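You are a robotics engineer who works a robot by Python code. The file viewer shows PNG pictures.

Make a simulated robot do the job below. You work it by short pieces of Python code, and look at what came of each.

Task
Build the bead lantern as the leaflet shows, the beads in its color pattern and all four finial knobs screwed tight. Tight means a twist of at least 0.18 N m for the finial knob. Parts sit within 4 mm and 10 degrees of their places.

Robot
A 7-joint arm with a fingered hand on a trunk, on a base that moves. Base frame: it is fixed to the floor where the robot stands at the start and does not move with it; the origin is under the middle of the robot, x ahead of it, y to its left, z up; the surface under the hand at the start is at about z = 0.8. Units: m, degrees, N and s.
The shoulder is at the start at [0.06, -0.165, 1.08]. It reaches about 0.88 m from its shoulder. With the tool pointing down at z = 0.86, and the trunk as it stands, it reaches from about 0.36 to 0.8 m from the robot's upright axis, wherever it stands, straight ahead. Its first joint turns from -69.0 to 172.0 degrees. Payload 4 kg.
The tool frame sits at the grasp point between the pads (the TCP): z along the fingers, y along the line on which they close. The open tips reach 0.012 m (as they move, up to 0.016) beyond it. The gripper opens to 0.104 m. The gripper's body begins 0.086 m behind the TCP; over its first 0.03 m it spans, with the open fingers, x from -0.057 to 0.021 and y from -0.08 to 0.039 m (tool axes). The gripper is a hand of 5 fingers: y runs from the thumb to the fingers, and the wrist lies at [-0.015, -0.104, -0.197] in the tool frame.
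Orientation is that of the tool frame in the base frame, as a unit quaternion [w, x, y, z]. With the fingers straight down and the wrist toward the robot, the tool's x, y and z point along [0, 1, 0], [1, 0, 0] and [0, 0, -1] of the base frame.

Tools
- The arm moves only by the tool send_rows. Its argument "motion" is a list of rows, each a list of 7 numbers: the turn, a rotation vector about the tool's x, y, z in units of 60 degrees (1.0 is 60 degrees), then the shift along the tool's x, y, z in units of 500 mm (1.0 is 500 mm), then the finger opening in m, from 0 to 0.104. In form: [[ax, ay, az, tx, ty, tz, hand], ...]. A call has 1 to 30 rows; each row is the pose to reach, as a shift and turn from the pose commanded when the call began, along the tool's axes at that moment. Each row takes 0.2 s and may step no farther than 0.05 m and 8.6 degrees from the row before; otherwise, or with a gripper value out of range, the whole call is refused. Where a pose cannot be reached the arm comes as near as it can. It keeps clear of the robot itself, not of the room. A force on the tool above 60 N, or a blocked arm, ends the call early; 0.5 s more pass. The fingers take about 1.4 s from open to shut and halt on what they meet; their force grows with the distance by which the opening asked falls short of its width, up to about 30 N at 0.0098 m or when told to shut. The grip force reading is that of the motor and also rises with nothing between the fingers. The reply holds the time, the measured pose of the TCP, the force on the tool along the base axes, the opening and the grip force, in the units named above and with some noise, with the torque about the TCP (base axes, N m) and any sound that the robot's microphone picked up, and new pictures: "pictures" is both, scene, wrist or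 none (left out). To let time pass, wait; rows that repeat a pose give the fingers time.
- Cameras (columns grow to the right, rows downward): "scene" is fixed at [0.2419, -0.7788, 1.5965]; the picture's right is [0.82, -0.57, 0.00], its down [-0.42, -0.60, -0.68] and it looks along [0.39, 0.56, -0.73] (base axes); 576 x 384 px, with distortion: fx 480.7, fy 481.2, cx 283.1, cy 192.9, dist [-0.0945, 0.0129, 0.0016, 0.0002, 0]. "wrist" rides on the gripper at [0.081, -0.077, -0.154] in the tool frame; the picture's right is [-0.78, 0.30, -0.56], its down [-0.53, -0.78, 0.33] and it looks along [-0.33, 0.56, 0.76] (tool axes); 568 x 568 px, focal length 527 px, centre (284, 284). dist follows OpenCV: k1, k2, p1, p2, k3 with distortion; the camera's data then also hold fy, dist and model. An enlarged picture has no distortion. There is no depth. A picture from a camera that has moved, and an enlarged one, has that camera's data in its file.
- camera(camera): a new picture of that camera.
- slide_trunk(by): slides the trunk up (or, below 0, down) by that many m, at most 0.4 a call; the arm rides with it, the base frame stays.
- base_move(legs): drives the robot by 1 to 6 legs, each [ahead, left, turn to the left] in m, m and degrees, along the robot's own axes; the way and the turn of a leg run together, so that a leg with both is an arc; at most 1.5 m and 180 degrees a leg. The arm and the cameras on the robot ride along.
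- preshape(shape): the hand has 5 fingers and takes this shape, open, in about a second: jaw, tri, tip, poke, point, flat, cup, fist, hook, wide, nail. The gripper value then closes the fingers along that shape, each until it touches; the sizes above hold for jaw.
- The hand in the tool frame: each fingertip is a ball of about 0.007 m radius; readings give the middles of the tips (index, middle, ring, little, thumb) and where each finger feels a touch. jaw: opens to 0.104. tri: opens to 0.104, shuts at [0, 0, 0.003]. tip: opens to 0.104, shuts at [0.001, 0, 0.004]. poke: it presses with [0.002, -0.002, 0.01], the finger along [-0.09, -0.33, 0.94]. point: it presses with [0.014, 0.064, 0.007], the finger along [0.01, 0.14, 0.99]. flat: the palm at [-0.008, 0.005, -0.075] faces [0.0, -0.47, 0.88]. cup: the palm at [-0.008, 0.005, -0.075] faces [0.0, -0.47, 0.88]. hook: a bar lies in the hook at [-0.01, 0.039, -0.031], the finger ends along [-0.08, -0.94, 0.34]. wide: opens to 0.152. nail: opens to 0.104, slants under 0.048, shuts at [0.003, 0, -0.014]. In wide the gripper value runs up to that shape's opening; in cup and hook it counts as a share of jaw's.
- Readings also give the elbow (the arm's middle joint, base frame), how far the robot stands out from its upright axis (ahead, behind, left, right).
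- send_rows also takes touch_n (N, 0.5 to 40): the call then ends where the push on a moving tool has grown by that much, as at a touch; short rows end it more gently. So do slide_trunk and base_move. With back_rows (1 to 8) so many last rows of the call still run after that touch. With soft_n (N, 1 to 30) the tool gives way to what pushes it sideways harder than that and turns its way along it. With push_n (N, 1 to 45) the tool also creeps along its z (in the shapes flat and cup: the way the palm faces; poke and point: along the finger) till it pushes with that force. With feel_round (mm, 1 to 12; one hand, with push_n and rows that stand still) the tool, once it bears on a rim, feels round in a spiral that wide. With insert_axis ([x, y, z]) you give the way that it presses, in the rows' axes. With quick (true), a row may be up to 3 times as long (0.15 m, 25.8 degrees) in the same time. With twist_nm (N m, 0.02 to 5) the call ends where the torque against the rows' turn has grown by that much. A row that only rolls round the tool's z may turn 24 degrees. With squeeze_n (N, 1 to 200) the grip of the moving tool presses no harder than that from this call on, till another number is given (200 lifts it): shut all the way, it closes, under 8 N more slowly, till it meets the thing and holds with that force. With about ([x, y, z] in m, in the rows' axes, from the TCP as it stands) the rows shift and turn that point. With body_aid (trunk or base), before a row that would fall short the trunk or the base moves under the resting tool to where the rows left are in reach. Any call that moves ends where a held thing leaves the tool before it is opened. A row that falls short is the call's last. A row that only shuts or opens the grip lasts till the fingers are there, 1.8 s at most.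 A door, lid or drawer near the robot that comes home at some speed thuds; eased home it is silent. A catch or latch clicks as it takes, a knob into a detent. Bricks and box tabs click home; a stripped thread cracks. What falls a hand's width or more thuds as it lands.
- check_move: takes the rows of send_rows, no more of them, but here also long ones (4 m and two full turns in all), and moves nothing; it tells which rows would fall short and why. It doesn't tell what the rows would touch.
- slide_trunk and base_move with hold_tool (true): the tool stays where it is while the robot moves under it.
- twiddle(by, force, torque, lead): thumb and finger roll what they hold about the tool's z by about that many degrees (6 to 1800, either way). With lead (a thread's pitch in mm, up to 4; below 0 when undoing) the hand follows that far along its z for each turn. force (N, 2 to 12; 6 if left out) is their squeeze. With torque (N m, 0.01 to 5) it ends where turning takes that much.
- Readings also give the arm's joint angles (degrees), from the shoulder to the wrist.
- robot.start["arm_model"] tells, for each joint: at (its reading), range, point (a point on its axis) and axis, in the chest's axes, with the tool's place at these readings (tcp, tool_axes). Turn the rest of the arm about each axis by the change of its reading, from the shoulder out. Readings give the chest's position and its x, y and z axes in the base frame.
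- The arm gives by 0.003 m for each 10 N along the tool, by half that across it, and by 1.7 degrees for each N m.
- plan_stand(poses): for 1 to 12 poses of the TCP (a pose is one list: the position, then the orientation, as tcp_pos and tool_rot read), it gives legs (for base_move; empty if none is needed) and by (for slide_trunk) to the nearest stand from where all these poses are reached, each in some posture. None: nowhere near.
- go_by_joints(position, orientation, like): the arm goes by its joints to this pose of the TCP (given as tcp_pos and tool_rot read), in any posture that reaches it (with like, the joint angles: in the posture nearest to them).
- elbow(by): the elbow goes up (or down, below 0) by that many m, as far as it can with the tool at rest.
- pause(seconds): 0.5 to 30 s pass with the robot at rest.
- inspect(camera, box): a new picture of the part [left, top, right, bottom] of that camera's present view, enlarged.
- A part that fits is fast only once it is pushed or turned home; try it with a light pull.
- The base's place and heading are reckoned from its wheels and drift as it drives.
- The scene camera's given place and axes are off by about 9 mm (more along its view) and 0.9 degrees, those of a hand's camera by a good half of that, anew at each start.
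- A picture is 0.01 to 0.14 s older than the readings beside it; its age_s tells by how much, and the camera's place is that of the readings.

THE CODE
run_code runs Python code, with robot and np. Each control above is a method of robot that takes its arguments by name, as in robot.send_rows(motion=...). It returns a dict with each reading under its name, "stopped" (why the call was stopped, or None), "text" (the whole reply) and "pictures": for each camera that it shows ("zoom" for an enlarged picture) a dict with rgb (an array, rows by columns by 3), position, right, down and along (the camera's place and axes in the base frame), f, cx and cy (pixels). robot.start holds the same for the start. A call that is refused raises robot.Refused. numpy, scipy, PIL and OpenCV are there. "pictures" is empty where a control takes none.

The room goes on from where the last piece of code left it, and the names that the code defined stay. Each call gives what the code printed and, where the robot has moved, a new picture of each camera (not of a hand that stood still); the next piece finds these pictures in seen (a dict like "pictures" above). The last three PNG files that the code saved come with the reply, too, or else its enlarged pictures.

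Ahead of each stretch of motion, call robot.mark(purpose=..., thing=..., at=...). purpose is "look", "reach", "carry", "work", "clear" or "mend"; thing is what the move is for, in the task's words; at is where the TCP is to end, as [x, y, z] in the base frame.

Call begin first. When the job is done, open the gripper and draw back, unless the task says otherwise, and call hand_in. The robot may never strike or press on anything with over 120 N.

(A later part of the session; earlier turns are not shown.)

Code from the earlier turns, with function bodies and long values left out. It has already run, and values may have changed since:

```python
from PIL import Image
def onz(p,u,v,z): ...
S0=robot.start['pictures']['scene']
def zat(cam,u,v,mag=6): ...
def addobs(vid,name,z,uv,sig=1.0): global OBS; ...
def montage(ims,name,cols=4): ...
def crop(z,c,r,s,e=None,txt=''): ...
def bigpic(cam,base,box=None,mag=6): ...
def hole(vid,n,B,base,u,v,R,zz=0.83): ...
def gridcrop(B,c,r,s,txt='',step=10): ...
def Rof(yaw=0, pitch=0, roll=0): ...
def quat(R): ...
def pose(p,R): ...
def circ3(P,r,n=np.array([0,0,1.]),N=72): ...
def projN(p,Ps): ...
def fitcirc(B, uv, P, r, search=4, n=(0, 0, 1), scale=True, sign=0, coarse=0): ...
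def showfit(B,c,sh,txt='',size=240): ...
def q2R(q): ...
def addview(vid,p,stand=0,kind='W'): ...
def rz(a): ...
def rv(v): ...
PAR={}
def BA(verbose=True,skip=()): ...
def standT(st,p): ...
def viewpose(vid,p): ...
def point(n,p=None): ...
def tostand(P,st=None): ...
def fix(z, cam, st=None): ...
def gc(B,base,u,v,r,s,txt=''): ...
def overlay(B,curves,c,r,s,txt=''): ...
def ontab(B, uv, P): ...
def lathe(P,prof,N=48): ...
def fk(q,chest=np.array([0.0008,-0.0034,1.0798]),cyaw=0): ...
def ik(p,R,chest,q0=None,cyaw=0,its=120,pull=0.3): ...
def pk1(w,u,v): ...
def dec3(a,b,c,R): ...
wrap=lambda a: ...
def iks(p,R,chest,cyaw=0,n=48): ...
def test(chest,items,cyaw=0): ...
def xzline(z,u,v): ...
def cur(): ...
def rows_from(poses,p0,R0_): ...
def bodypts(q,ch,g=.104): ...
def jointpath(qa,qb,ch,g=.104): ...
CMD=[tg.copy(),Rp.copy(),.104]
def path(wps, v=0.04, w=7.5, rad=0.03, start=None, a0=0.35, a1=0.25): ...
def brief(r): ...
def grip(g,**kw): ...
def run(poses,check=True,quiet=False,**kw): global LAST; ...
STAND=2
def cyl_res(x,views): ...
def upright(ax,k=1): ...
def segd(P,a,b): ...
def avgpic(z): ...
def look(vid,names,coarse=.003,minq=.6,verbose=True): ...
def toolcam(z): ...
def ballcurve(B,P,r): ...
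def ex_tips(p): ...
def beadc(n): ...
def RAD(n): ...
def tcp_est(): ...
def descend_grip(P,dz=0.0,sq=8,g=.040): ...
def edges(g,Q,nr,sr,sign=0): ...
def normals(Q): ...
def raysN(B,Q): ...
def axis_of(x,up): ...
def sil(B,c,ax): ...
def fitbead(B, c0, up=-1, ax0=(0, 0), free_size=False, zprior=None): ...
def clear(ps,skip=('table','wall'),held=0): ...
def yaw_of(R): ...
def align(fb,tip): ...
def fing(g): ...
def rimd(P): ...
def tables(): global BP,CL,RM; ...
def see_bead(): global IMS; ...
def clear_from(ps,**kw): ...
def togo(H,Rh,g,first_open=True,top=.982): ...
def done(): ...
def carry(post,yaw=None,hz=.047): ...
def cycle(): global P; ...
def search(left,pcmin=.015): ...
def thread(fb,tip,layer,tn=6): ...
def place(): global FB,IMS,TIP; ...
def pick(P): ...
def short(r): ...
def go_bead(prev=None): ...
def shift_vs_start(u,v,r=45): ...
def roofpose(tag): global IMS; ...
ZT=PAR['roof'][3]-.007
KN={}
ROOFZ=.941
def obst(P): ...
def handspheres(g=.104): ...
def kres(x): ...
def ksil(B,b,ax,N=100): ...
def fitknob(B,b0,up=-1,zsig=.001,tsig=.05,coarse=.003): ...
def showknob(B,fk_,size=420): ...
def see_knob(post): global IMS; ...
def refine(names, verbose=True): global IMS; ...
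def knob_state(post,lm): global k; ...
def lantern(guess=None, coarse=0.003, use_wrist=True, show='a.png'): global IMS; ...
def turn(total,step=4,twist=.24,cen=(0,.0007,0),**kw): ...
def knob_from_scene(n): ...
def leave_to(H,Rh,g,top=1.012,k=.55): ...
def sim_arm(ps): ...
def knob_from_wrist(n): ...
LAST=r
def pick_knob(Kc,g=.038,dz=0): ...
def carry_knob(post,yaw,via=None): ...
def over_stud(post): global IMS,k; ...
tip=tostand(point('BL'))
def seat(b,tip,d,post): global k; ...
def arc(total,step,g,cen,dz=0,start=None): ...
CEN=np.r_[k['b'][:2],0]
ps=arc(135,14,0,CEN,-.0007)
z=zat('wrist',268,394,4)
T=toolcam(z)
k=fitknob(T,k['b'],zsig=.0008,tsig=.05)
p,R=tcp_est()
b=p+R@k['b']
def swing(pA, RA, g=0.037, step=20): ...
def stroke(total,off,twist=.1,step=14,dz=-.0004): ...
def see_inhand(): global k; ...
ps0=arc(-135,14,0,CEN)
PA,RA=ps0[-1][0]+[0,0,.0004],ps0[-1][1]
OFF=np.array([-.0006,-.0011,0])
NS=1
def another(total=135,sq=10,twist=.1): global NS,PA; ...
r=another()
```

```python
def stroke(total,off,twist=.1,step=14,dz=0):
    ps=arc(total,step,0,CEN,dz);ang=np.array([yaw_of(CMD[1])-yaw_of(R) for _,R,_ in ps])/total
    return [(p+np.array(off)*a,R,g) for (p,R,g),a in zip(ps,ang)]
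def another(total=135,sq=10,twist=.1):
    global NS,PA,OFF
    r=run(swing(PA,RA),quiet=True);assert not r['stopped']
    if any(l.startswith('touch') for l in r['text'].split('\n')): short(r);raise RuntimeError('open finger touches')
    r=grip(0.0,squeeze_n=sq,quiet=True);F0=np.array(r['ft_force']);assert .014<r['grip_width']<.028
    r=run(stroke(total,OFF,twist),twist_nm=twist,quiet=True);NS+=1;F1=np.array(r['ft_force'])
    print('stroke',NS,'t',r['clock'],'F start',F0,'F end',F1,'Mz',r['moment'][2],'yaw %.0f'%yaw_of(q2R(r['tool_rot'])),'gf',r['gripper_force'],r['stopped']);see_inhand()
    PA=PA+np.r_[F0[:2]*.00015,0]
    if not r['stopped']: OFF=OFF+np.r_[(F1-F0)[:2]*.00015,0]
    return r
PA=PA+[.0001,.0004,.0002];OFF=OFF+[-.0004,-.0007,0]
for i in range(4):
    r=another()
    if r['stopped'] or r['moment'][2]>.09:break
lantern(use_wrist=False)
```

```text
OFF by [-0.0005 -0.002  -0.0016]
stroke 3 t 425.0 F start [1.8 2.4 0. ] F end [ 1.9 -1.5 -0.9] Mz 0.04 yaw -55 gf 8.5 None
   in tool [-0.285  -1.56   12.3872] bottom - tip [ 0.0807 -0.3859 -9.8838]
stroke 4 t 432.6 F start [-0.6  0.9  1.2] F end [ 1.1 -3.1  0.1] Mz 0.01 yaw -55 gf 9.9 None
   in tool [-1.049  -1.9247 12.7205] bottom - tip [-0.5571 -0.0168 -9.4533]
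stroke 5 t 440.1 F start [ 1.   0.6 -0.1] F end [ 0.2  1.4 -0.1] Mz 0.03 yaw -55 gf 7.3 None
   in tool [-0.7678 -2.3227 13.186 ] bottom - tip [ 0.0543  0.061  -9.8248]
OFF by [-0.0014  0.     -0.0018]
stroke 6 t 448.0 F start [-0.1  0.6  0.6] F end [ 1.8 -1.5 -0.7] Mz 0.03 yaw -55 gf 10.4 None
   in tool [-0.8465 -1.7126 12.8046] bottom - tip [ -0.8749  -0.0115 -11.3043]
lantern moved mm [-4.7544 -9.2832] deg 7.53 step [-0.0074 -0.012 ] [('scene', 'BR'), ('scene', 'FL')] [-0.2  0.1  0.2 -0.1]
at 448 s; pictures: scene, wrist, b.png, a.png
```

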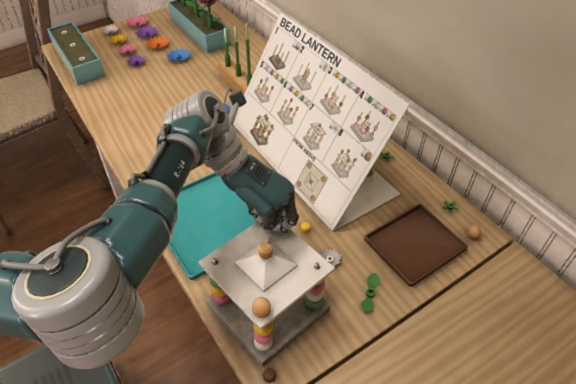

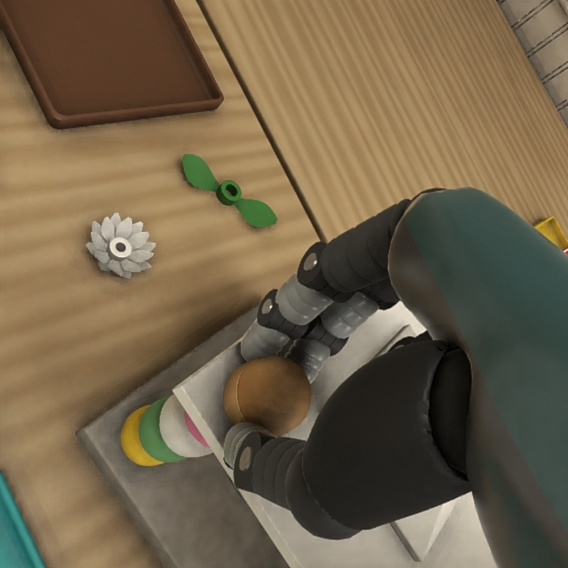

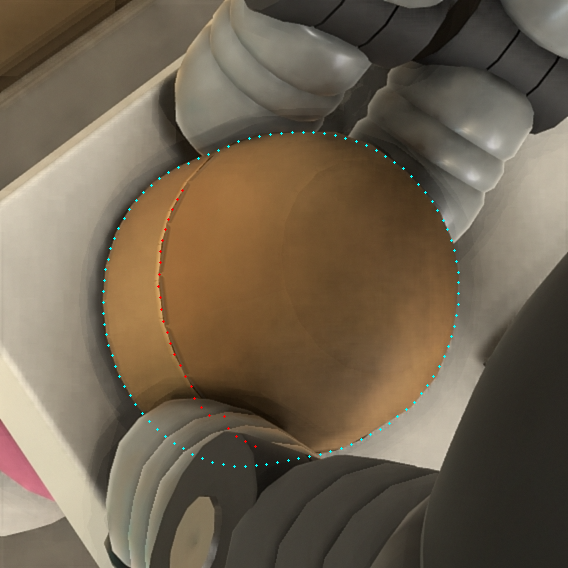

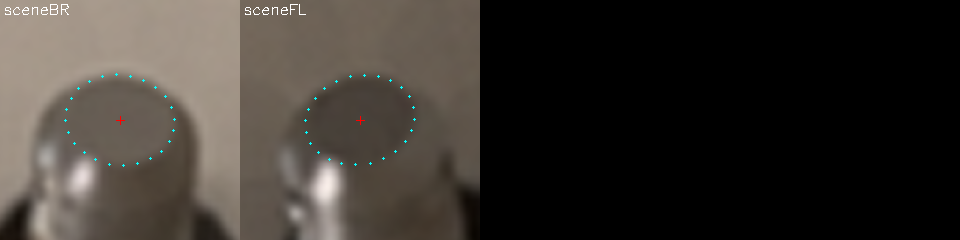

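```python
for i in range(3):
    r=another(sq=16)
    if r['stopped'] or r['moment'][2]>.09:break
print(r['text']);lantern(use_wrist=False)
```

```text
stroke 7 t 455.6 F start [ 0.3 -0.1 -0.1] F end [-0.7  0.7 -0.2] Mz -0.02 yaw -55 gf 15.9 None
   in tool [-0.6402 -2.3743 13.8869] bottom - tip [  0.3042  -0.5944 -11.2744]
stroke 8 t 463.4 F start [ 0.3 -0.5 -0.4] F end [-1.7  0.8  1.1] Mz 0.03 yaw -55 gf 15.8 None
   in tool [-0.2306 -1.9571 13.8327] bottom - tip [  0.4525  -0.1384 -11.8559]
stroke 9 t 470.9 F start [ 0.1  0.  -0.1] F end [ 1.1  0.4 -0.1] Mz 0.07 yaw -55 gf 16.3 None
   in tool [-0.9135 -1.8272 14.4567] bottom - tip [  0.1322  -0.5652 -11.9453]
clock: 470.9
tcp_pos: [0.5195, -0.3326, 0.9544]
tool_rot: [0.002, 0.954, 0.299, 0.001]
ft_force: [1.1, 0.4, -0.1]
moment: [-0.03, -0.01, 0.07]
grip_width: 0.0184
gripper_force: 16.3
shape: tri
fingertips: [[0.008, 0.0137, 0.0038], [-0.0099, 0.0144, 0.0036], [-0.0251, -0.0044, -0.0655], [-0.0369, -0.0057, -0.0709], [-0.0005, -0.0197, 0.0024]]
touch: [[0.006, 0.0099, 0.0041], [-0.0068, 0.0097, 0.0033], -, -, [-0.0018, -0.016, 0.0025]]
joint angles: [117.7, 50.9, -117.7, 102.6, 69.0, -89.4, 104.2]
elbow: [0.2119, -0.4639, 1.1971]
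joints allow a turn about the tool's z of: [100.0, -230.0]
trunk travel left (down, up): [-0.593, 0.317]
robot x, y, heading: [-0.0568, -0.045, -0.2]
stands out: [0.616, 0.24, 0.24, 0.499]
chest position: [-0.0511, -0.05, 1.0982]
chest axes: [[1.0, -0.0075, -0.0029], [0.0076, 1.0, 0.0032], [0.0029, -0.0032, 1.0]]
lantern moved mm [-4.753  -9.2869] deg 7.53 step [ 0.0014 -0.0037] [('scene', 'BR'), ('scene', 'FL')] [-0.2  0.1  0.2 -0.1]
at 471 s; pictures: scene, wrist, b.png, a.png
```

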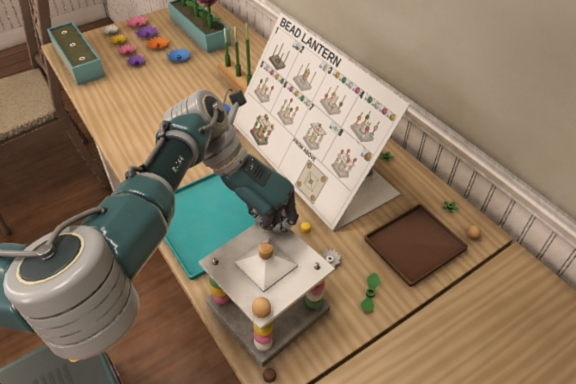

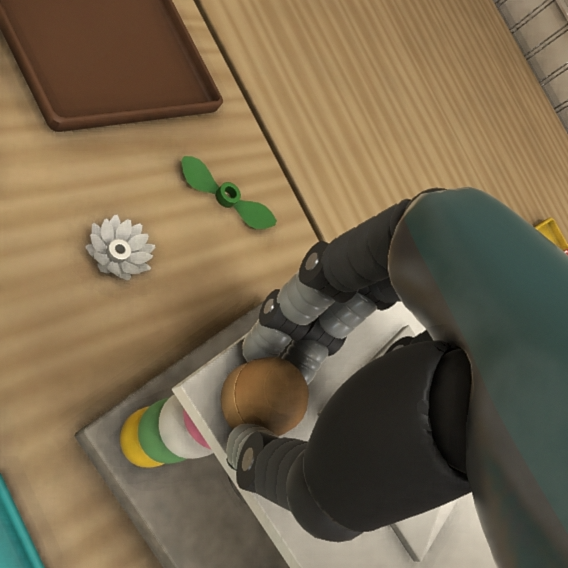

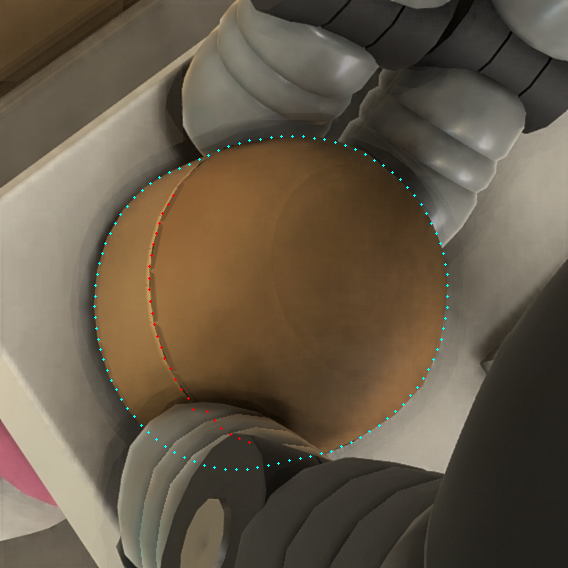

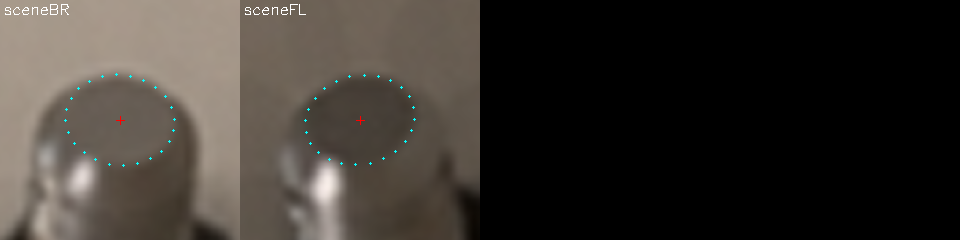

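```python
import inspect as _i
ps=arc(50,4,0,CEN)
print(sim_arm(ps)); print({a:round(b,4) for a,b in clear(ps).items() if b<.04})
print(robot.check_move(motion=rows_from(ps,CMD[0],CMD[1]))['text'])
print(robot.start['arm_model'])
```

```text
({}, 'margin', 4, [112.0, 37.0, -116.0, 81.0, 87.0, -111.0, 141.0], [0.27, -0.41, 1.19])
{'posts': 0.008, 'candle': 0.037, 'stack': 0.012, 'roof': 0.003, 'handle': 0.014, 'knobs': -0.003}
every row is in reach
fingertips at the last pose, as now bent (base frame): [[0.523, -0.349, 0.95], [0.506, -0.345, 0.95], [0.496, -0.322, 1.02], [0.485, -0.318, 1.025], [0.523, -0.314, 0.951]]
{'at': [0.39, 124.24, 27.22, 113.1, 110.7, -67.36, 37.35], 'range': [[-66.0, 170.0], [-23.0, 147.0], [-147.0, 147.0], [2.0, 144.0], [-164.0, 164.0], [-115.0, 115.0], [-172.0, 172.0]], 'point': [[0.0586, -0.0915, 0.0003], [0.0586, -0.1615, 0.0005], [0.0582, -0.2456, 0.0582], [0.0748, -0.4368, 0.2004], [0.1654, -0.3924, 0.2273], [0.3431, -0.2702, 0.256], [0.3763, -0.2704, 0.2121]], 'axis': [[0.0, -1.0, 0.0033], [-1.0, 0.0, -0.008], [-0.0045, -0.8249, 0.5653], [-0.4633, 0.5027, 0.7298], [0.8169, 0.5614, 0.1318], [0.485, -0.7926, 0.3696], [0.6024, -0.0035, -0.7982]], 'slides': [False, False, False, False, False, False, False], 'tcp': [0.4477, -0.2562, 0.0588], 'tool_axes': [[-0.001, 1.0, -0.0052], [1.0, 0.001, 0.0008], [0.0008, -0.0052, -1.0]]}
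at 471 s; pictures: scene, wrist
```

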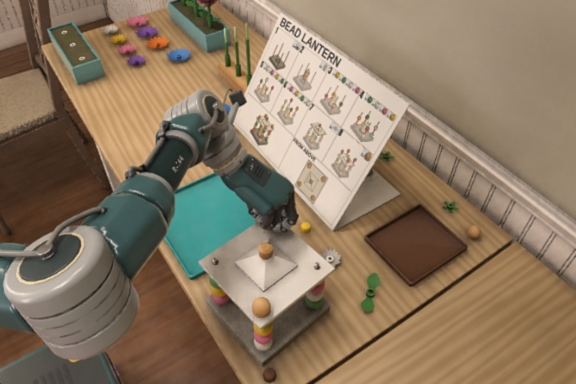

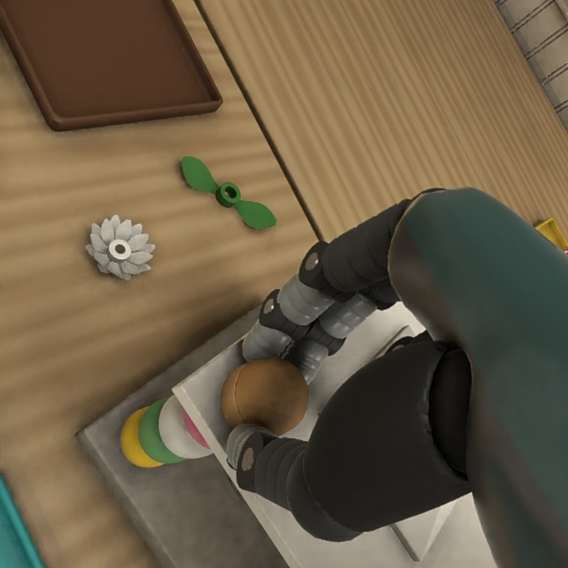

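```python
robot.mark(purpose='work',thing='finial knob',at=CMD[0].tolist())
r=turn(34,step=4,twist=.19,cen=CEN,squeeze_n=22)
print(r['moment'],r['ft_force'],r['gripper_force'],r['joint angles'],r['stopped'])
```

```text
t 472.9 tcp [0.5188, -0.3329, 0.9543] F [-3.8, -0.8, 0.2] M [-0.04, 0.0, 0.07] w 0.0168 gf 21.5 q [113.9, 40.9, -116.3, 88.9, 80.2, -105.4, 129.5] stopped: None
    touch: [[0.0074, 0.0087, 0.0041], [-0.0072, 0.0094, 0.0038], -, -, [-0.0017, -0.0163, 0.0026]]
    joints allow a turn about the tool's z of: [70.0, -260.0]
turned by 34.2 [[0.0101, 0.013, 0.0038], [-0.0099, 0.0144, 0.0036]] [-0.0021, -0.0199, 0.0023]
[-0.04, 0.0, 0.07] [-3.8, -0.8, 0.2] 21.5 [113.9, 40.9, -116.3, 88.9, 80.2, -105.4, 129.5] None
at 473 s; pictures: scene, wrist
```

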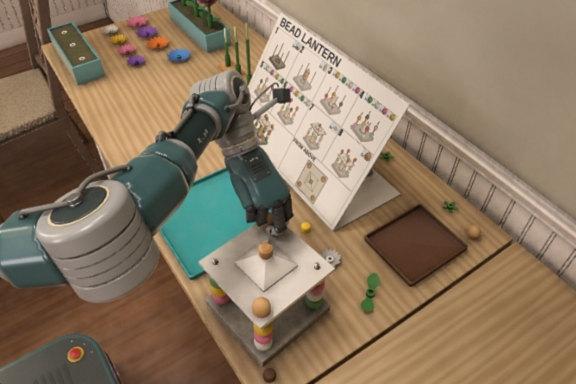

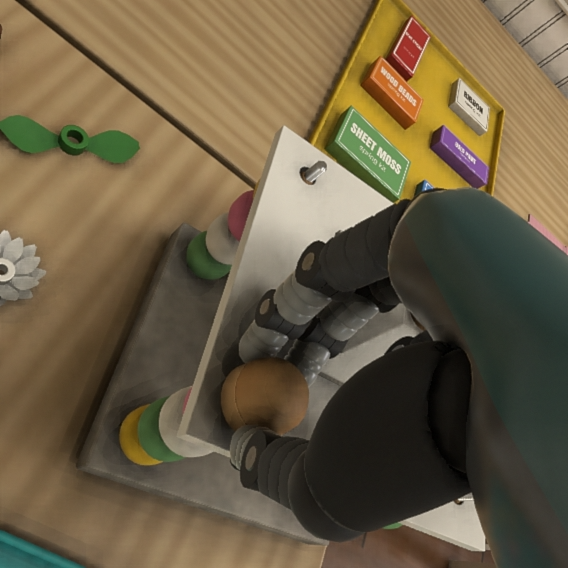

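```python
see_inhand()
robot.mark(purpose='work',thing='finial knob',at=PA.tolist())
r=another(total=135,sq=16,twist=.12)
short(r)
```

```text
in tool [-0.8785 -1.7843 14.374 ] bottom - tip [ -0.2142  -0.0519 -11.2726]
resynced
t 480.9 tcp [0.5201, -0.3325, 0.9528] F [1.0, -1.9, -0.5] M [0.02, -0.06, 0.1] w 0.0168 gf 16.2 q [119.6, 54.7, -119.3, 105.6, 67.1, -81.5, 92.8] stopped: stopped in row 11: the torque grew by the amount asked; the commanded pose is now the measured one
    touch: [[0.0068, 0.0098, 0.0037], [-0.0077, 0.0091, 0.0046], -, -, [-0.0014, -0.0161, 0.0014]]
    joints allow a turn about the tool's z of: [120.0, -220.0]
    stopped in row 11: the torque grew by the amount asked; the commanded pose is now the measured one
stroke 10 t 480.9 F start [-0.2  0.  -0.5] F end [ 1.  -1.9 -0.5] Mz 0.1 yaw -42 gf 16.2 stopped in row 11: the torque grew by the amount asked; the commanded pose is now the measured one
   in tool [-0.0688 -2.275  14.5861] bottom - tip [  0.9719  -0.4034 -13.0464]
  t 480.9 tcp [0.5201, -0.3325, 0.9528] F [1.0, -1.9, -0.5] w 0.0168 gf 16.2 q [120, 55, -119, 106, 67, -82, 93] el [0.19, -0.48, 1.19] ['touch: [[0.0068, 0.0098, 0.0037], [-0.0077, 0.0091, 0.0046], -, -, [-0.0014, -0.0161, 0.0014]]'] stopped in row 11: the torque grew by the amount asked; the commanded pose is now the measured one
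at 481 s; pictures: scene, wrist, b.png
```

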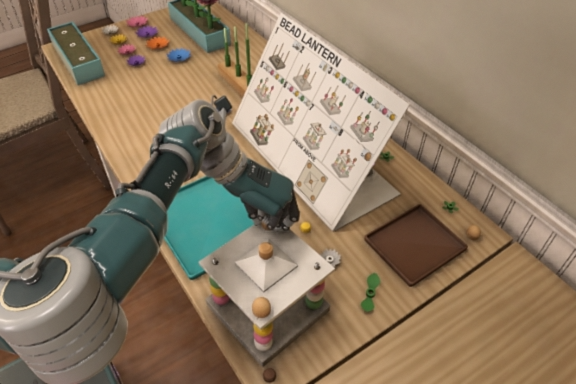

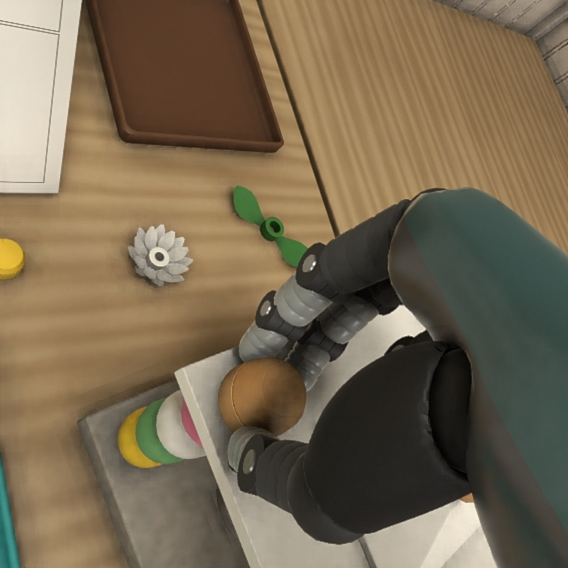

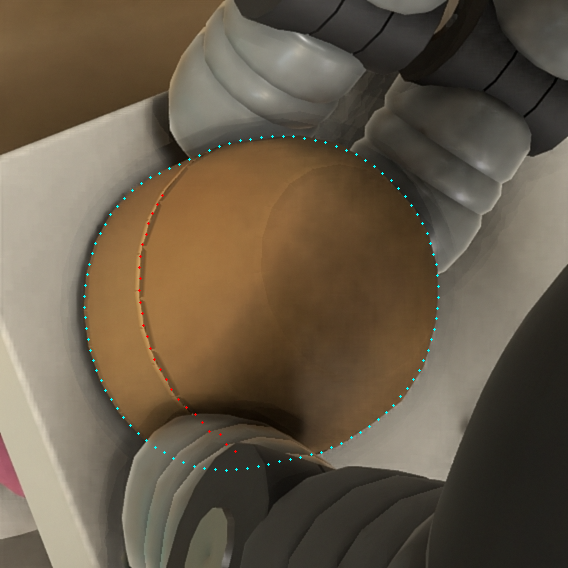

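```python
robot.mark(purpose='work',thing='finial knob',at=CMD[0].tolist())
CMD[2]=0
r=turn(40,step=4,twist=.16,cen=CEN,squeeze_n=20)
print(r['moment'],r['ft_force'],r['gripper_force'],r['joint angles'],r['stopped'])
```

```text
OFF by [-0.0015 -0.0009  0.001 ]
t 484.1 tcp [0.5186, -0.3341, 0.9538] F [-1.5, -2.5, 0.1] M [-0.06, -0.03, 0.25] w 0.0163 gf 19.5 q [115.1, 42.5, -117.7, 92.6, 77.6, -101.9, 125.0] stopped: None
    touch: [[0.006, 0.0103, 0.004], [-0.0071, 0.0102, 0.0048], -, -, [-0.0016, -0.0161, 0.0022]]
    joints allow a turn about the tool's z of: [80.0, -260.0]
turned by 40.0 [[0.0096, 0.0123, 0.0037], [-0.0087, 0.0125, 0.0038]] [-0.0014, -0.0214, 0.0023]
[-0.06, -0.03, 0.25] [-1.5, -2.5, 0.1] 19.5 [115.1, 42.5, -117.7, 92.6, 77.6, -101.9, 125.0] None
at 484 s; pictures: scene, wrist
```

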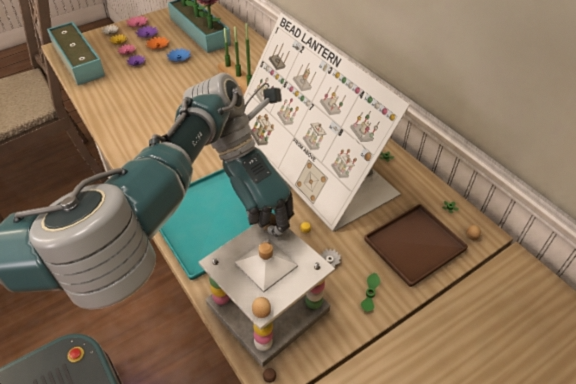

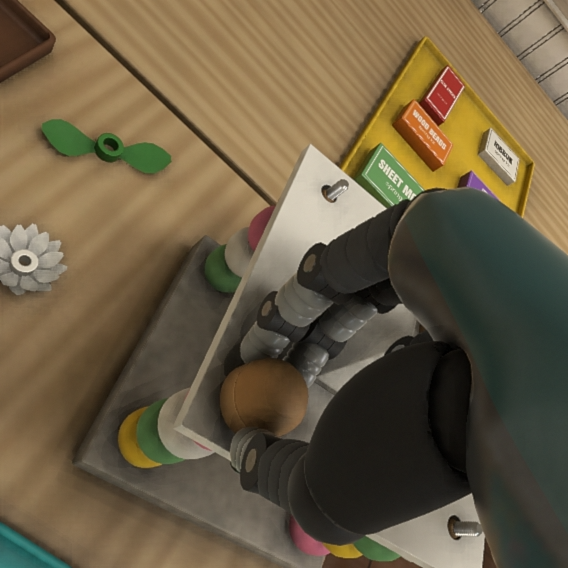

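```python
r=robot.pause(seconds=.5);LAST=r;print(r['text'])
```

```text
clock: 484.6
tcp_pos: [0.5184, -0.334, 0.9537]
tool_rot: [0.003, 0.998, 0.071, -0.002]
ft_force: [-2.2, -3.8, 0.5]
mean force: [-1.57, -2.9, 0.39]
moment: [-0.05, -0.05, 0.24]
grip_width: 0.0163
gripper_force: 20.6
shape: tri
fingertips: [[0.0096, 0.0123, 0.0037], [-0.0087, 0.0125, 0.0038], [-0.0247, -0.0043, -0.0662], [-0.0365, -0.0062, -0.0705], [-0.0006, -0.0206, 0.0026]]
touch: [[0.0077, 0.0103, 0.004], [-0.0061, 0.0094, 0.0052], -, -, [-0.001, -0.0156, 0.0019]]
joint angles: [115.0, 42.5, -117.7, 92.6, 77.6, -101.9, 125.0]
elbow: [0.2419, -0.4313, 1.2032]
trunk travel left (down, up): [-0.595, 0.315]
robot x, y, heading: [-0.0568, -0.045, -0.2]
stands out: [0.605, 0.24, 0.24, 0.465]
chest position: [-0.0514, -0.0494, 1.1013]
chest axes: [[1.0, -0.0077, -0.0026], [0.0077, 1.0, 0.0034], [0.0026, -0.0035, 1.0]]
at 485 s; pictures: scene, wrist
```

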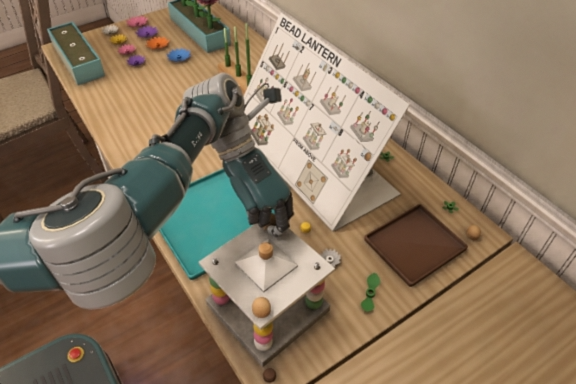

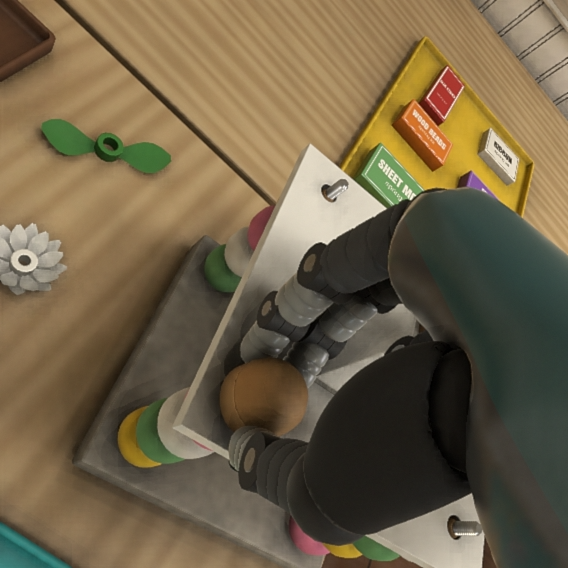

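```python
robot.mark(purpose='work',thing='finial knob',at=CMD[0].tolist())
r=turn(8,step=4,twist=.07,cen=CEN)
print(r['moment'],r['ft_force'],r['gripper_force'],r['joint angles'],r['stopped'])
print(KN)
```

```text
t 485.5 tcp [0.5212, -0.3337, 0.9535] F [4.4, -2.7, 0.3] M [-0.03, -0.03, 0.0] w 0.0144 gf 20.1 q [114.6, 40.1, -118.3, 88.4, 81.2, -104.7, 130.8] stopped: None
    touch: [-, [-0.0087, 0.0007, 0.0013], -, -, [0.0082, -0.0056, 0.0009]]
    joints allow a turn about the tool's z of: [70.0, -260.0]
turned by 8.4 [[0.006, 0.004, 0.0009], [-0.0084, 0.0064, 0.0011]] [0.0117, -0.0046, -0.0026]
[-0.03, -0.03, 0.0] [4.4, -2.7, 0.3] 20.1 [114.6, 40.1, -118.3, 88.4, 81.2, -104.7, 130.8] None
{'k1': array([ 0.4767, -0.5122,  0.8009]), 'k2': array([ 0.9098, -0.498 ,  0.8009]), 'k3': array([ 0.6376, -0.0953,  0.8009]), 'k4': array([0.6378, 0.0887, 0.8009])}
at 486 s; pictures: scene, wrist
```

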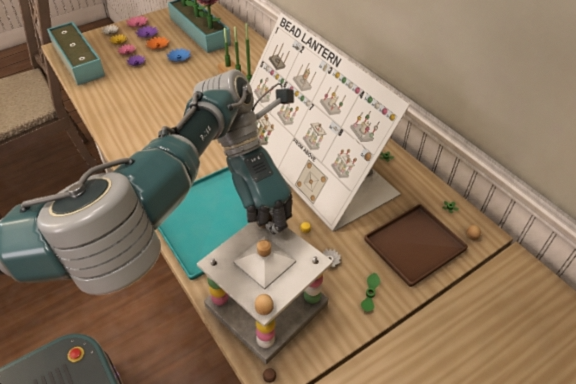

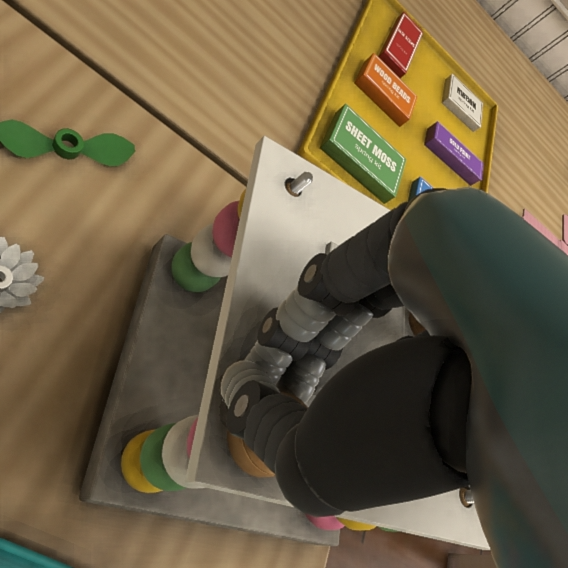

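```python
print(LAST['text'])
old=PAR['base'].copy();print(old)
z=zat('wrist',268,420,3);Image.fromarray(z['rgb']).save('a.png')
z=zat('scene',265,280,3);Image.fromarray(z['rgb']).save('b.png')
```

```text
clock: 485.5
tcp_pos: [0.5212, -0.3337, 0.9535]
tool_rot: [0.003, 1.0, -0.003, -0.002]
ft_force: [4.4, -2.7, 0.3]
moment: [-0.03, -0.03, 0.0]
grip_width: 0.0144
gripper_force: 20.1
shape: tri
fingertips: [[0.006, 0.004, 0.0009], [-0.0084, 0.0064, 0.0011], [-0.0247, -0.0043, -0.0662], [-0.0365, -0.0062, -0.0705], [0.0117, -0.0046, -0.0026]]
touch: [-, [-0.0087, 0.0007, 0.0013], -, -, [0.0082, -0.0056, 0.0009]]
joint angles: [114.6, 40.1, -118.3, 88.4, 81.2, -104.7, 130.8]
elbow: [0.2536, -0.4192, 1.2061]
joints allow a turn about the tool's z of: [70.0, -260.0]
trunk travel left (down, up): [-0.595, 0.315]
robot x, y, heading: [-0.0567, -0.045, -0.2]
stands out: [0.615, 0.24, 0.24, 0.454]
chest position: [-0.0495, -0.0512, 1.1005]
chest axes: [[1.0, -0.0072, -0.004], [0.0072, 1.0, 0.0035], [0.004, -0.0036, 1.0]]
[ 0.4725 -0.3956  0.1343  0.9517  0.8242]
at 486 s; pictures: a.png, b.png
```

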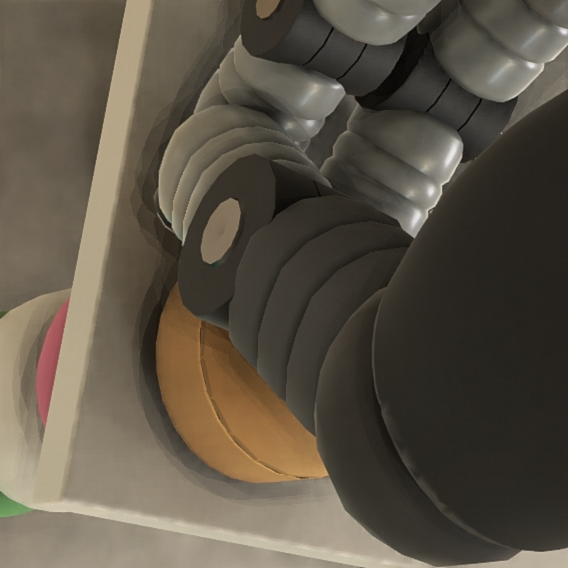

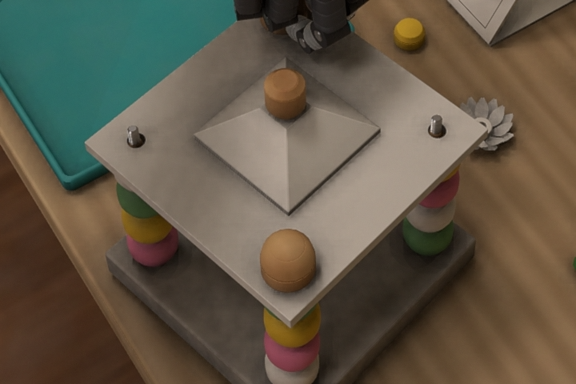

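```python
base=fix(S0,'scene');z=fix(zat('scene',265,280,3),'scene')
FLm=onz(z,135,139,ROOFZ);BRm=onz(z,437,128,ROOFZ)
print(FLm,BRm,tostand(point('FL')),tostand(point('BR')))
M,b=standT(STAND,PAR);FLw=M@FLm+b;BRw=M@BRm+b
c=(FLw+BRw)/2;d0=point('BR')-point('FL');d1=BRw-FLw
g=np.r_[c[:2],old[2]+np.arctan2(d1[1],d1[0])-np.arctan2(d0[1],d0[0])];print(g,old)
lantern(guess=g,use_wrist=False)
print({n:tostand(point(n)) for n in('FL','FR','BL','BR')})
```

```text
[ 0.3995 -0.3451  0.941 ] [ 0.5392 -0.4323  0.941 ] [ 0.4028 -0.3458  0.9517] [ 0.5327 -0.446   0.9517]
[ 0.474  -0.3883  0.2331] [ 0.4725 -0.3956  0.1343  0.9517  0.8242]
lantern moved mm [-3.9357 -2.3152] deg 13.06 step [-0.7102 -0.2681] [('scene', 'BR'), ('scene', 'FL')] [-0.  0.  0. -0.]
{'FL': array([ 0.3991, -0.3454,  0.9517]), 'FR': array([ 0.425 , -0.4585,  0.9517]), 'BL': array([ 0.5122, -0.3195,  0.9517]), 'BR': array([ 0.5381, -0.4326,  0.9517])}
at 486 s; pictures: a.png
```

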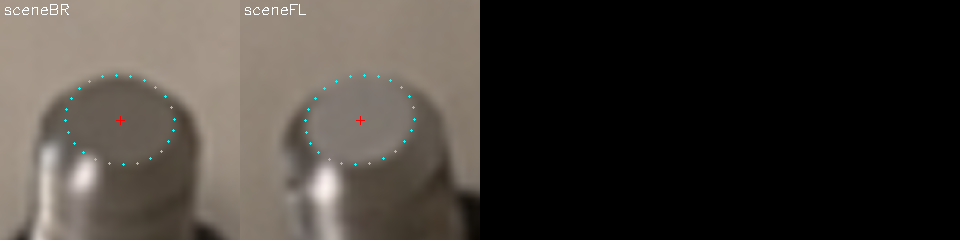

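```python
IMS=[];KN['k4']=np.r_[knob_from_scene('k4')[:2],ZT];montage(IMS,'a.png',2)
p,R=cur();CMD[0],CMD[1]=p,Rof(yaw_of(R))
H=KN['k4']+[0,0,.052];Rh=Rof(50);R=CMD[1];y0=yaw_of(R);y1=50;d=H[:2]-p[:2];g=.038
print(y0)
p1=p+[.002,-.002,.012];p2=p+[.002,-.002,.03]
rest=path([(np.r_[p2[:2],1.018],R,g),(np.r_[p[:2]+d*.55,1.02],Rof(y0+(y1-y0)*.55),g),(H+[0,0,.025],Rof(y0+(y1-y0)*.98),g),(H,Rh,g)],v=.045,rad=[.025,.08,.015],start=(p2,R,0.012))
ps=[(p1,R,0),(p2,R,0.012)]+rest
print(len(ps),{a:b for a,b in clear(ps[2:]).items() if b<.05},sim_arm(ps))
for q in ps:print(q[0],round(yaw_of(q[1])),q[2])
print(robot.check_move(motion=rows_from(ps,CMD[0],CMD[1]))['text'])
```

```text
k4 [0.6366 0.0793 0.8009] (0.18, 0.14285714285714285)
-90.34308783033356
24 {'leaflet': 0.035, 'posts': 0.006, 'stack': 0.025, 'roof': 0.017, 'handle': 0.018, 'knobs': -0.007} ({}, 'margin', 7, [88.0, 5.0, -96.0, 51.0, 95.0, -47.0, -5.0], [0.35, -0.23, 1.08])
[ 0.5232 -0.3357  0.9655] -90 0
[ 0.5232 -0.3357  0.9835] -90 0.012
[ 0.5233 -0.3353  0.9992] -90 0.024173813704388668
[ 0.5262 -0.3246  1.0155] -87 0.038
[ 0.5315 -0.3049  1.0183] -80 0.038
[ 0.5374 -0.2826  1.0185] -72 0.038
[ 0.5434 -0.2604  1.0187] -65 0.038
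[ 0.5494 -0.2381  1.0189] -57 0.038
[ 0.5553 -0.2159  1.019 ] -50 0.038
[ 0.5613 -0.1936  1.0192] -42 0.038
[ 0.5673 -0.1715  1.0191] -35 0.038
[ 0.5731 -0.1499  1.0172] -27 0.038
[ 0.5787 -0.129   1.0133] -20 0.038
[ 0.5844 -0.1082  1.0072] -13 0.038
[ 0.5914 -0.0829  0.9966] -5 0.038
[ 0.5981 -0.0586  0.9826] 2 0.038
[ 0.6046 -0.0354  0.9655] 10 0.038
[ 0.611  -0.0123  0.9479] 17 0.038
[0.6175 0.0108 0.9302] 25 0.038
[0.6239 0.0339 0.9126] 32 0.038
[0.6303 0.0569 0.895 ] 40 0.038
[0.6349 0.0733 0.8812] 46 0.038
[0.6366 0.0792 0.8641] 49 0.038
[0.6366 0.0793 0.8529] 50 0.038
every row is in reach
fingertips at the last pose, as now bent (base frame): [[0.632, 0.088, 0.849], [0.644, 0.075, 0.85], [0.651, 0.06, 0.917], [0.658, 0.051, 0.921], [0.624, 0.083, 0.853]]
at 486 s; pictures: scene, wrist, a.png
```

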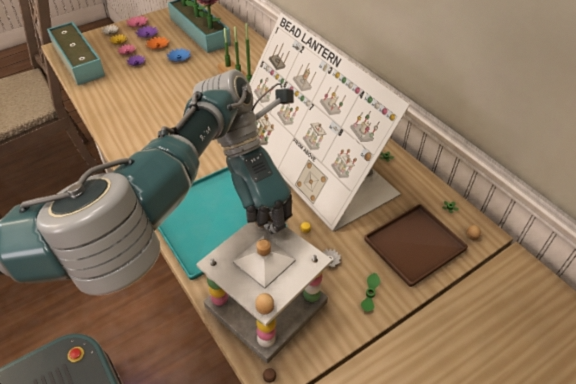

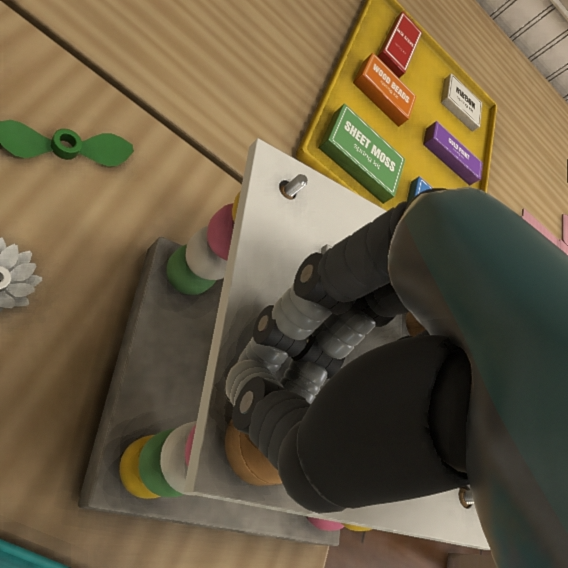

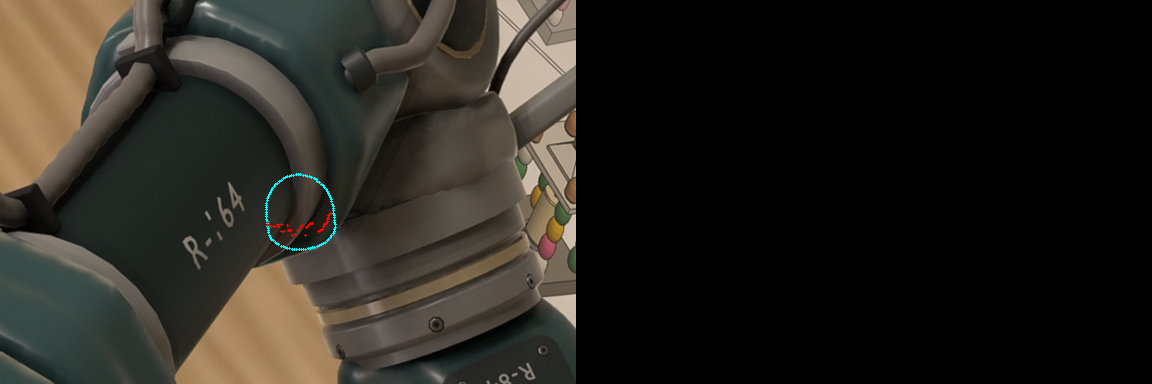

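```python
KN['k4']=np.array([.6378,.0887,ZT])
H=KN['k4']+[0,0,.052];d=H[:2]-p[:2]
rest=path([(np.r_[p2[:2],1.018],R,g),(np.r_[p[:2]+d*.55,1.02],Rof(y0+(y1-y0)*.55),g),(H+[0,0,.025],Rof(y0+(y1-y0)*.98),g),(H,Rh,g)],v=.045,rad=[.025,.08,.015],start=(p2,R,0.012))
ps=[(p1,R,0),(p2,R,0.012)]+rest
print(len(ps),{a:b for a,b in clear(ps[2:]).items() if b<.05},sim_arm(ps))
robot.mark(purpose='reach',thing='finial knob',at=H.tolist())
r=run(ps,squeeze_n=8);short(r)
lantern(use_wrist=False,show='b.png')
Kc,k=knob_from_wrist('k4')
```

```text
24 {'leaflet': 0.034, 'posts': 0.006, 'stack': 0.025, 'roof': 0.017, 'handle': 0.018, 'knobs': -0.007} ({}, 'margin', 7, [88.0, 3.0, -95.0, 49.0, 95.0, -47.0, -5.0], [0.35, -0.22, 1.08])
OFF by [-0.002   0.0012 -0.0022]
t 491.1 tcp [0.6358, 0.0899, 0.8507] F [0.5, -1.0, 0.1] M [0.01, 0.02, 0.02] w 0.0357 gf 0.1 q [86.8, 3.7, -94.3, 50.8, 92.8, -47.6, -4.1] stopped: None
    joints allow a turn about the tool's z of: [90.0, -30.0]
  t 491.1 tcp [0.6358, 0.0899, 0.8507] F [0.5, -1.0, 0.1] w 0.0357 gf 0.1 q [87, 4, -94, 51, 93, -48, -4] el [0.34, -0.22, 1.08] [] 
lantern moved mm [-3.8113 -1.595 ] deg 13.66 step [0.1243 0.7202] [('scene', 'BR'), ('scene', 'FL')] [-0.1  0.   0.1 -0. ]
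k4 [0.6396 0.0903 0.8004] [ 1.7973  1.5804 -0.4553] (1.0, 1.0)
at 491 s; pictures: scene, wrist, b.png, a.png
```

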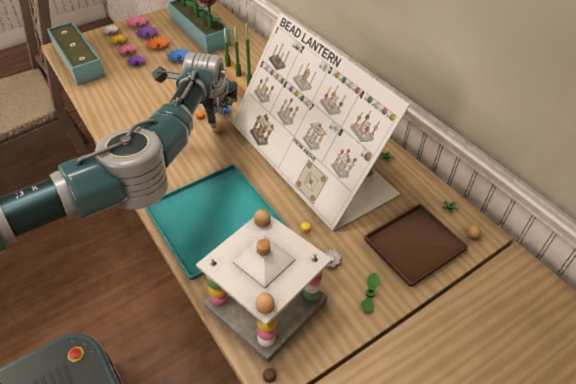

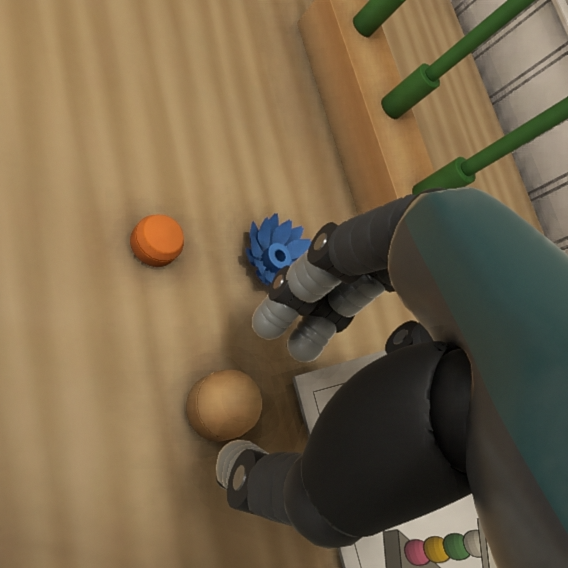

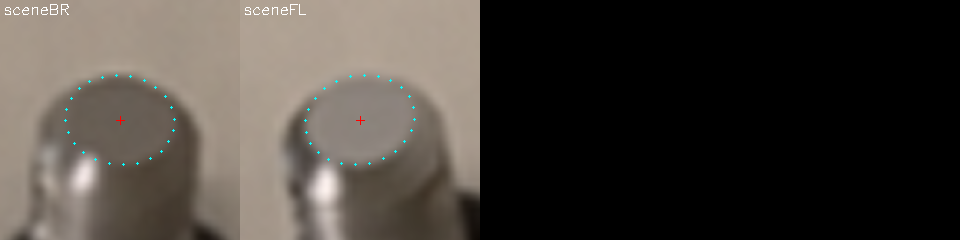

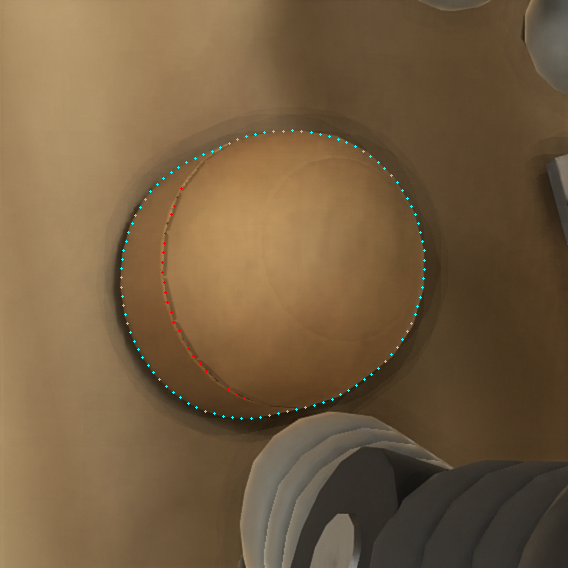

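```python
print({a:b for a,b in clear([(Kc+[0,0,.0135],CMD[1],.038)]).items() if b<.05})
robot.mark(purpose='reach',thing='finial knob',at=(Kc+[0,0,.0135]).tolist())
k=pick_knob(Kc,dz=(k['b'][2]-ZT)*.5)
ps=carry_knob('FL',80)
for q in ps:print(q[0],round(yaw_of(q[1])),q[2])
```

```text
{'leaflet': 0.013}
OFF by [-0.0015  0.0007 -0.0027]
  t 493.1 tcp [0.6389, 0.0897, 0.8127] F [0.1, -0.7, -0.2] w 0.0357 gf 0.1 q [83, 2, -95, 47, 92, -44, -7] el [0.34, -0.21, 1.06] [] 
  knob in tool [ 0.792   1.1426 12.7546] [-0.0633 -0.0935] (0.97, 1.0)
OFF by [-0.0017  0.0012 -0.003 ]
  t 494.4 tcp [0.6387, 0.0902, 0.8124] F [0.1, -0.4, 0.6] w 0.0195 gf 5.8 q [83, 2, -95, 47, 92, -44, -7] el [0.34, -0.21, 1.06] ['touch: [[0.0061, 0.0145, 0.0054], [-0.0053, 0.0122, 0.0039], -, -, [0.0007, -0.015, 0.004]]'] 
17 {'leaflet': 0.017, 'posts': 0.022, 'roof': 0.035} ({}, 'margin', 26, [92.0, 79.0, -81.0, 100.0, 124.0, -81.0, -58.0], [0.1, -0.55, 1.11])
[0.6384 0.089  0.8293] 50 0.0
[0.632  0.0835 0.8555] 50 0.0
[0.6158 0.054  0.8766] 53 0.0
[0.5992 0.0227 0.8955] 56 0.0
[ 0.5826 -0.0085  0.9144] 59 0.0
[ 0.5661 -0.0397  0.9333] 61 0.0
[ 0.5495 -0.0709  0.9522] 64 0.0
[ 0.5329 -0.1022  0.971 ] 67 0.0
[ 0.5153 -0.1348  0.9862] 70 0.0
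[ 0.4967 -0.169   0.9958] 72 0.0
[ 0.4775 -0.2039  0.9996] 73 0.0
[ 0.458  -0.2389  0.9996] 75 0.0
[ 0.4385 -0.274   0.9994] 77 0.0
[ 0.419  -0.309   0.9992] 78 0.0
[ 0.4045 -0.3352  0.998 ] 80 0.0
[ 0.3989 -0.3452  0.983 ] 80 0.0
[ 0.3988 -0.3454  0.973 ] 80 0.0
at 494 s; pictures: scene, wrist, a.png
```

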